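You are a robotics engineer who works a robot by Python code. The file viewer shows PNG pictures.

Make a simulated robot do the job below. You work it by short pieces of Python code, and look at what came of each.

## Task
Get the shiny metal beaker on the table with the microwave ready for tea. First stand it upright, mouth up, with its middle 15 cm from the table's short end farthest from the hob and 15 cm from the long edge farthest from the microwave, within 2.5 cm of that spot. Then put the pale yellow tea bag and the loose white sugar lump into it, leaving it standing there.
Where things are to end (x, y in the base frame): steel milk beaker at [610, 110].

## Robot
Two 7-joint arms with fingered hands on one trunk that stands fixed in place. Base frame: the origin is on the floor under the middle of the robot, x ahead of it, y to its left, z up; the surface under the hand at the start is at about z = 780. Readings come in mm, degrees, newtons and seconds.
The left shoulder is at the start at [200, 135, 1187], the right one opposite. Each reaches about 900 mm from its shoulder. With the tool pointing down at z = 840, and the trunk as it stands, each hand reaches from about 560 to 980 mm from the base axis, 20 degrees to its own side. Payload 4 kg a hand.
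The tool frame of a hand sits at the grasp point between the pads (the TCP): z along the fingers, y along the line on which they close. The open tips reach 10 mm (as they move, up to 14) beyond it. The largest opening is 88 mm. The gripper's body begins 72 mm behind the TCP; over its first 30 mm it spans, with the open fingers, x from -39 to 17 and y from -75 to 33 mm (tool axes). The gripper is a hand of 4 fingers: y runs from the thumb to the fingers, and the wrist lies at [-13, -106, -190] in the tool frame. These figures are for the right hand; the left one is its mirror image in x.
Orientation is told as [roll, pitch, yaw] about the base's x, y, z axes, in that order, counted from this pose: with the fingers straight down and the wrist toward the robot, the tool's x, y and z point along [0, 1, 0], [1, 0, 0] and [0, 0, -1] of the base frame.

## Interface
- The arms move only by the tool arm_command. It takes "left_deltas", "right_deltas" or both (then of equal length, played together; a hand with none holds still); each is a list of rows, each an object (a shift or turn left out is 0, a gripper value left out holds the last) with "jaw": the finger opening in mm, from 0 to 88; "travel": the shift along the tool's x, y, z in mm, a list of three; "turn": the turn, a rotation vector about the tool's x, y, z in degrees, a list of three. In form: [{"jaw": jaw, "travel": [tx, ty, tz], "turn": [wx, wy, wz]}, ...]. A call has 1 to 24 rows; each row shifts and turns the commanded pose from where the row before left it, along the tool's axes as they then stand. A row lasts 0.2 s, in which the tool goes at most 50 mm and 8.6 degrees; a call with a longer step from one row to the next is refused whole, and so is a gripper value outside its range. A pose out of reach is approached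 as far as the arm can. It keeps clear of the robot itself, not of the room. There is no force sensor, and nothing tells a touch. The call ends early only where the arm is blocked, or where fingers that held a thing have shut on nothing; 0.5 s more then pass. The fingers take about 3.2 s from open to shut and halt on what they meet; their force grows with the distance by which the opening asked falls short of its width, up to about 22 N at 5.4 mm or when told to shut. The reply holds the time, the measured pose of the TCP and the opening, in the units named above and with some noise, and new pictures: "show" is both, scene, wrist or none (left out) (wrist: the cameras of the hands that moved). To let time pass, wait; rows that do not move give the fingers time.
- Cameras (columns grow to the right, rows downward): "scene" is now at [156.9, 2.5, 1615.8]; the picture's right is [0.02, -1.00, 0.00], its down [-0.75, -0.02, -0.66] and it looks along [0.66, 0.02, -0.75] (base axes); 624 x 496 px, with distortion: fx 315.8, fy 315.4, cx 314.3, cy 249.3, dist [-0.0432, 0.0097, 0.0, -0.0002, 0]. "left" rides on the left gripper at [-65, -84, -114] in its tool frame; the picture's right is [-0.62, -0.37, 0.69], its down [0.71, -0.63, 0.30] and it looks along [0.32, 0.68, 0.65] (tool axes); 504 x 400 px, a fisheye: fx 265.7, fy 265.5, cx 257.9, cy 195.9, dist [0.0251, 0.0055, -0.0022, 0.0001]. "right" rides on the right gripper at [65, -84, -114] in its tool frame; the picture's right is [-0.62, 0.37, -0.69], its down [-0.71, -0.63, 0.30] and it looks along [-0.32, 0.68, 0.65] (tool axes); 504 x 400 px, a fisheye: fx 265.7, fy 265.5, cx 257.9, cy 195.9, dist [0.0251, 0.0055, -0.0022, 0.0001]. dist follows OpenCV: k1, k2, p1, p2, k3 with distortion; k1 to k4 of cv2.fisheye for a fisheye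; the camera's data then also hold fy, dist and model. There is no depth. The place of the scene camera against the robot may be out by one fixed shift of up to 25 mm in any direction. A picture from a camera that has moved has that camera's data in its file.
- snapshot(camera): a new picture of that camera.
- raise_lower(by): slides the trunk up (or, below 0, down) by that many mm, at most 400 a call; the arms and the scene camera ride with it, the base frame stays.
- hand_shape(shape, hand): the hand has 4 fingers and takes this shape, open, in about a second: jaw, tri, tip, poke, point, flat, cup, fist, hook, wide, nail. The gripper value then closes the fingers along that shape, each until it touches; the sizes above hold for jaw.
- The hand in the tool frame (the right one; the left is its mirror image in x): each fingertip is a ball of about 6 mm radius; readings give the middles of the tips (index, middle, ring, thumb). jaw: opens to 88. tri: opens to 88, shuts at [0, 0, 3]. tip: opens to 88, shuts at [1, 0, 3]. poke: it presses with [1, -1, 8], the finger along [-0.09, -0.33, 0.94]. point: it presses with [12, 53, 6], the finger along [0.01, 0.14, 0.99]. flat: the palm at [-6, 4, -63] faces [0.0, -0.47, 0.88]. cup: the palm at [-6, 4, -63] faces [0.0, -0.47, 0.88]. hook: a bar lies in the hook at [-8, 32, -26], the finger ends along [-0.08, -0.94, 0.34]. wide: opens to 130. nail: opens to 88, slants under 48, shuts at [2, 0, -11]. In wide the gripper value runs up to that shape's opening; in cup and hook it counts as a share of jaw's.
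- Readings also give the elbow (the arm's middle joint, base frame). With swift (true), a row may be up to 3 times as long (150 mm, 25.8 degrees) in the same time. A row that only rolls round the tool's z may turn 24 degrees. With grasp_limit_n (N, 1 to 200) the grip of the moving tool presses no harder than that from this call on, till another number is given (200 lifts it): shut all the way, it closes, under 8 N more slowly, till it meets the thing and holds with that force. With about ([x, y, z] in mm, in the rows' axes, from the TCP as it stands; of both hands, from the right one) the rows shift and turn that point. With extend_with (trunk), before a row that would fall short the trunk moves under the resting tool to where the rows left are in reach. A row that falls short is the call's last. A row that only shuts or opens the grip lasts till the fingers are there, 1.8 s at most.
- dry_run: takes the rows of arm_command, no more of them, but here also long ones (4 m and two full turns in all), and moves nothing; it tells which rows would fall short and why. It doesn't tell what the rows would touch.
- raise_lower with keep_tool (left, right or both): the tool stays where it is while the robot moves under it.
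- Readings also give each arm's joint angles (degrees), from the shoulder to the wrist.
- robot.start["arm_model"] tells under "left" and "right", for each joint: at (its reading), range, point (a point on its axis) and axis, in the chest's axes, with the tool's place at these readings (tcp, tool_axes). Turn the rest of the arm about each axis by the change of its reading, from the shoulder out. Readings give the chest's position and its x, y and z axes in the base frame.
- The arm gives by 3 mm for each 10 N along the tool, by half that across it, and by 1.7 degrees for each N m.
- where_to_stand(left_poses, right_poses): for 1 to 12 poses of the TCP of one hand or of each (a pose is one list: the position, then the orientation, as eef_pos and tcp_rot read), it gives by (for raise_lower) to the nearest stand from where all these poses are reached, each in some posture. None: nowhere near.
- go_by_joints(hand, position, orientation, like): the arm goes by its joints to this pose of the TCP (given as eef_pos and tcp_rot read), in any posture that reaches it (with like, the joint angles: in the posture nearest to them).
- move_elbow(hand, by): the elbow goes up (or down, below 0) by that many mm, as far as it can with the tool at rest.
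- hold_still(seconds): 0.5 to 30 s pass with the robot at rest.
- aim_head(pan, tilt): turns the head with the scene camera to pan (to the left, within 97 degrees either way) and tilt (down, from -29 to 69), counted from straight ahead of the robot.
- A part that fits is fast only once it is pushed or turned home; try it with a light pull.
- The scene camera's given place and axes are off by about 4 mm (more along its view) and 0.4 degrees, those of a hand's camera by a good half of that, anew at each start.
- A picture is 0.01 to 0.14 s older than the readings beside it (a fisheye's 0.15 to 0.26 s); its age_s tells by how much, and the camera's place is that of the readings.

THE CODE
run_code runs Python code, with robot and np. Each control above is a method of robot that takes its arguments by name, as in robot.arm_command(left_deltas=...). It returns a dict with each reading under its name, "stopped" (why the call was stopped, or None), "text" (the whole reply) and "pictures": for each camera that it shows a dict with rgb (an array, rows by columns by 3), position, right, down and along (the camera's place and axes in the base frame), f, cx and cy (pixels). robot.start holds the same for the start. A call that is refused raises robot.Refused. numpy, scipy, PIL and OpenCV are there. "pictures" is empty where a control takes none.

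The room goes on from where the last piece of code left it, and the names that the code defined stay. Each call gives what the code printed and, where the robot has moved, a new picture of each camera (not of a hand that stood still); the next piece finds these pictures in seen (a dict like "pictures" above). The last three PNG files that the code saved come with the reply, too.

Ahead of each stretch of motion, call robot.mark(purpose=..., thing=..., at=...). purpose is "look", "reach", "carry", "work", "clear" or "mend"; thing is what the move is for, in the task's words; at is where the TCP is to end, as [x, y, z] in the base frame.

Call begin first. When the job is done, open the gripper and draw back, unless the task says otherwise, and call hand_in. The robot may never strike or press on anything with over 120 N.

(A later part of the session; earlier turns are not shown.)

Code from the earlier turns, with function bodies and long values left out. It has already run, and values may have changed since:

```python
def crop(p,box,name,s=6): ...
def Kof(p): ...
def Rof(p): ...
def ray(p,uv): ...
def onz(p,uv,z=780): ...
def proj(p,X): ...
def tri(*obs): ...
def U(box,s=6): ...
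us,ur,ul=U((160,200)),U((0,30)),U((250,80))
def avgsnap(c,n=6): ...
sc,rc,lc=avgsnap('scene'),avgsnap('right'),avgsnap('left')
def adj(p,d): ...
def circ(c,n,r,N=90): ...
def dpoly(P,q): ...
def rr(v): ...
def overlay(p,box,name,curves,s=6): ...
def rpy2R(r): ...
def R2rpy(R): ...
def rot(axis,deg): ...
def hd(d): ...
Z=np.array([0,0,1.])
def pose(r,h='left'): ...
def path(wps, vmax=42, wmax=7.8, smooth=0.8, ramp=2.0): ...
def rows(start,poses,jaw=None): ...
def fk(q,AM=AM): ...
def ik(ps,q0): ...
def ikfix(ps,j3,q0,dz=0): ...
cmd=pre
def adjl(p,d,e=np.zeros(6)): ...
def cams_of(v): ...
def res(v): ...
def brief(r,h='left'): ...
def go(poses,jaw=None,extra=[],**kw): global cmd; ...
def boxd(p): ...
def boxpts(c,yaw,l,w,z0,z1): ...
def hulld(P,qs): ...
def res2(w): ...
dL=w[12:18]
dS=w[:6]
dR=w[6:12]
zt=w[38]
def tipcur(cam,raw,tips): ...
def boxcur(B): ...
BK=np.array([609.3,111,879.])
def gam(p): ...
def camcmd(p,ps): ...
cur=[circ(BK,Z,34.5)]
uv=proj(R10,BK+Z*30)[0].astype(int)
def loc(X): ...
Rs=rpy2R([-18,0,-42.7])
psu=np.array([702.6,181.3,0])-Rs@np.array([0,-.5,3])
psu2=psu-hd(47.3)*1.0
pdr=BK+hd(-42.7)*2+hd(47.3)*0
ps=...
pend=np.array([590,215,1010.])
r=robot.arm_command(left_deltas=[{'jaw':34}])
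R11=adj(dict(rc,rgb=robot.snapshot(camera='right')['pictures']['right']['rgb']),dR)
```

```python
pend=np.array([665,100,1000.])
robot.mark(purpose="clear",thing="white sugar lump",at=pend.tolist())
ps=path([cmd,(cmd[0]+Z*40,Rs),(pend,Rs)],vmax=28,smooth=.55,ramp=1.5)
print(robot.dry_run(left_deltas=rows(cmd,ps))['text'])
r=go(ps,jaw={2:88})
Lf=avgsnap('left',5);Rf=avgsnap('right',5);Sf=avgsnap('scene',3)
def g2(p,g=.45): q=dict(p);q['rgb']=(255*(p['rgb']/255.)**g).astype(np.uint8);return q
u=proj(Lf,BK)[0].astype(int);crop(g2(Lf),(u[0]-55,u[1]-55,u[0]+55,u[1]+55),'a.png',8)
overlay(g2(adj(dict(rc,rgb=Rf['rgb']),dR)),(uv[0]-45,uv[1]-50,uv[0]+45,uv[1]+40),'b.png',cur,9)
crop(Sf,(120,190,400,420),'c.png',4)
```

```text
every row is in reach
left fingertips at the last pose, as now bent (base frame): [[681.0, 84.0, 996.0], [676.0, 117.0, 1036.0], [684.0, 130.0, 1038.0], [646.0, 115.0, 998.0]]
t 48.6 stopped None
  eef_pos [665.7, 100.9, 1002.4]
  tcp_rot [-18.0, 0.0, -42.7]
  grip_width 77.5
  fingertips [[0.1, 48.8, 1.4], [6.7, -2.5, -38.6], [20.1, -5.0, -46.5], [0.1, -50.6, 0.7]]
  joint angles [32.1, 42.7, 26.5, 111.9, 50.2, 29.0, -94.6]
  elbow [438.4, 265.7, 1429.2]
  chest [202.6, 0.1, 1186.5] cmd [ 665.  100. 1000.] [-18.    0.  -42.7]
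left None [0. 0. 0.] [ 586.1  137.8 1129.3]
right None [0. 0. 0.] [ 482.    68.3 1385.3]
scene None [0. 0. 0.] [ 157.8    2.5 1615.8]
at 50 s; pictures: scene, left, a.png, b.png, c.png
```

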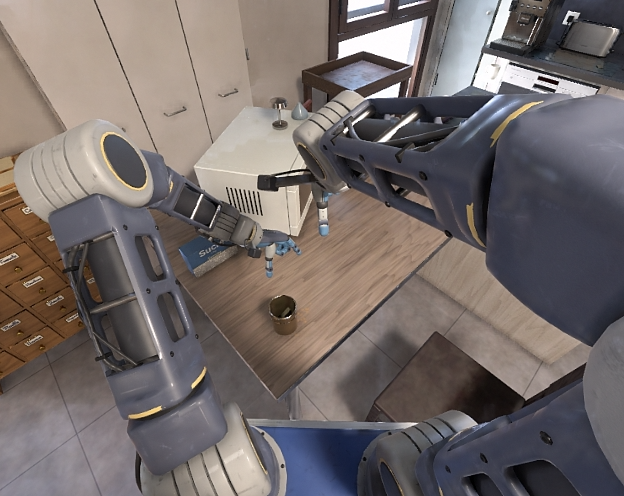

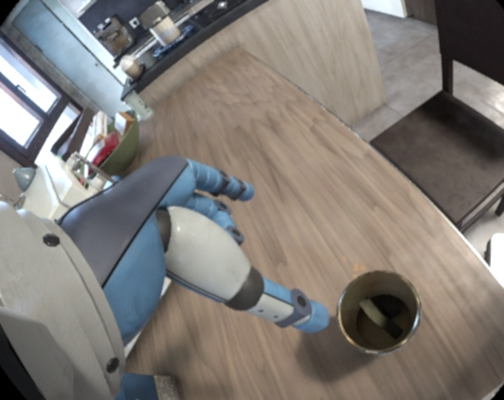

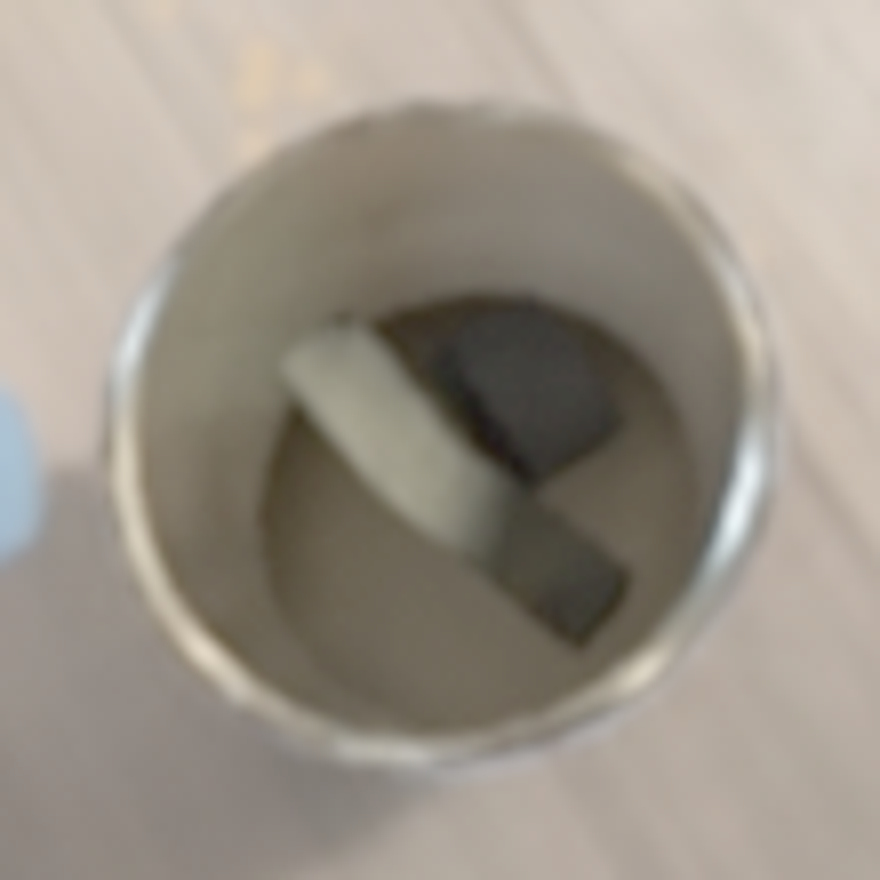

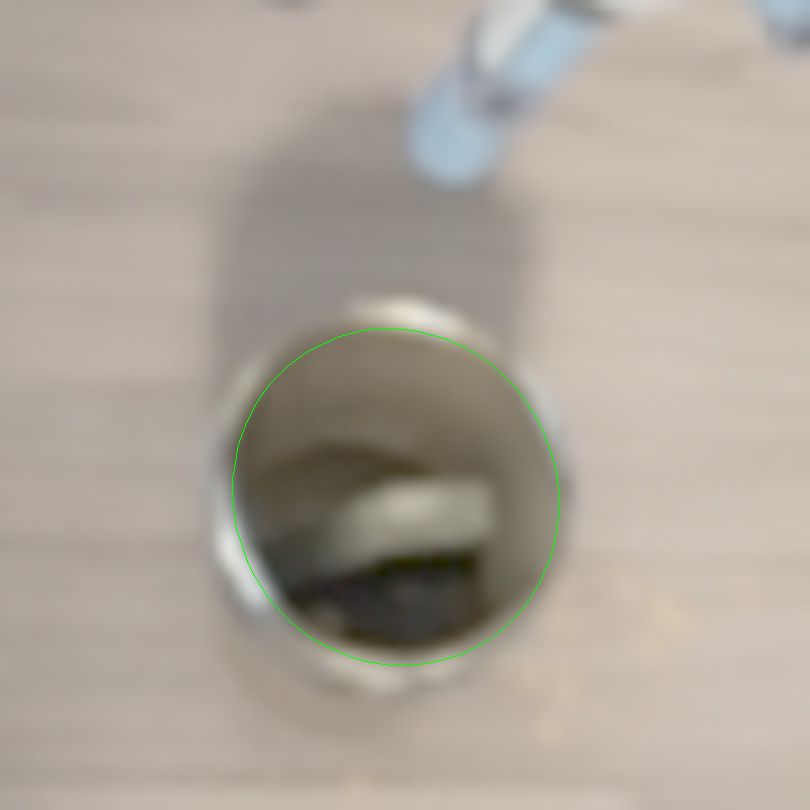

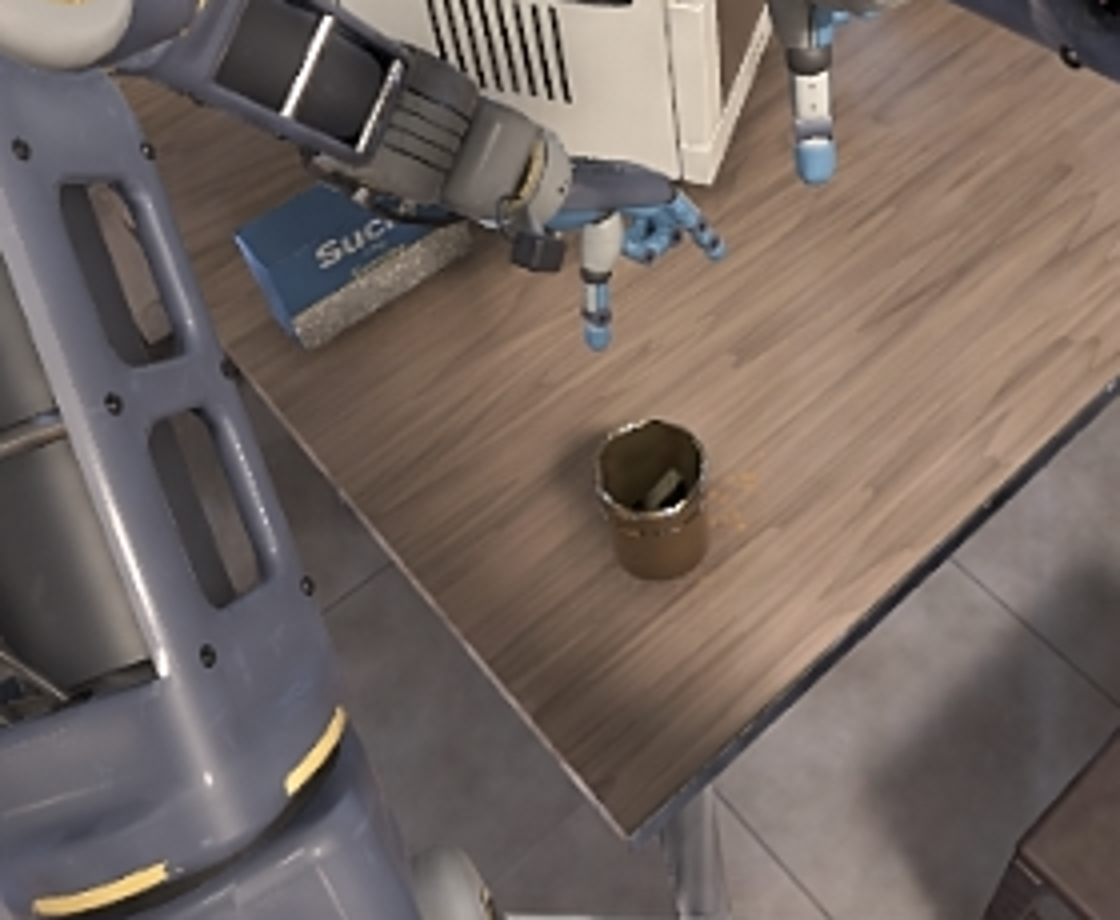

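```python
La=adjl(Lf,dL);uk=U((u[0]-55,u[1]-55),8)
Q=np.array([onz(La,uk(*x),793) for x in[(450,355),(535,298),(622,420),(535,478)]]);print('block sides',np.linalg.norm(np.diff(np.r_[Q,Q[:1]],axis=0),axis=1))
Sa=adj(dict(sc,rgb=Sf['rgb']),dS);um=U((120,190),4)
c=onz(Sa,um(651,468),878.5);print('beaker',c,onz(La,uk(443,435),878.5))
k,e1,e2=[onz(Sa,um(*x),zt) for x in[(629,838),(240,372),(1110,381)]]
for e_ in(e1,e2):
    d=(e_-k)/np.linalg.norm(e_-k);print('edge dist',abs(np.cross(d,c-k)[2]))
print('box corner now',um(306,347),'start',us(222,463))
```

```text
block sides [15.4 23.3 15.3 23.3]
beaker [608.  112.7 878.5] [608.  111.3 878.5]
edge dist 153.13552422737462
edge dist 146.86853945885292
box corner now (196.0, 276.25) start (196.5, 276.6666666666667)
at 50 s; pictures: none, as the robot has not moved
```

Request:
hand_in()

```text
Handed in.
```

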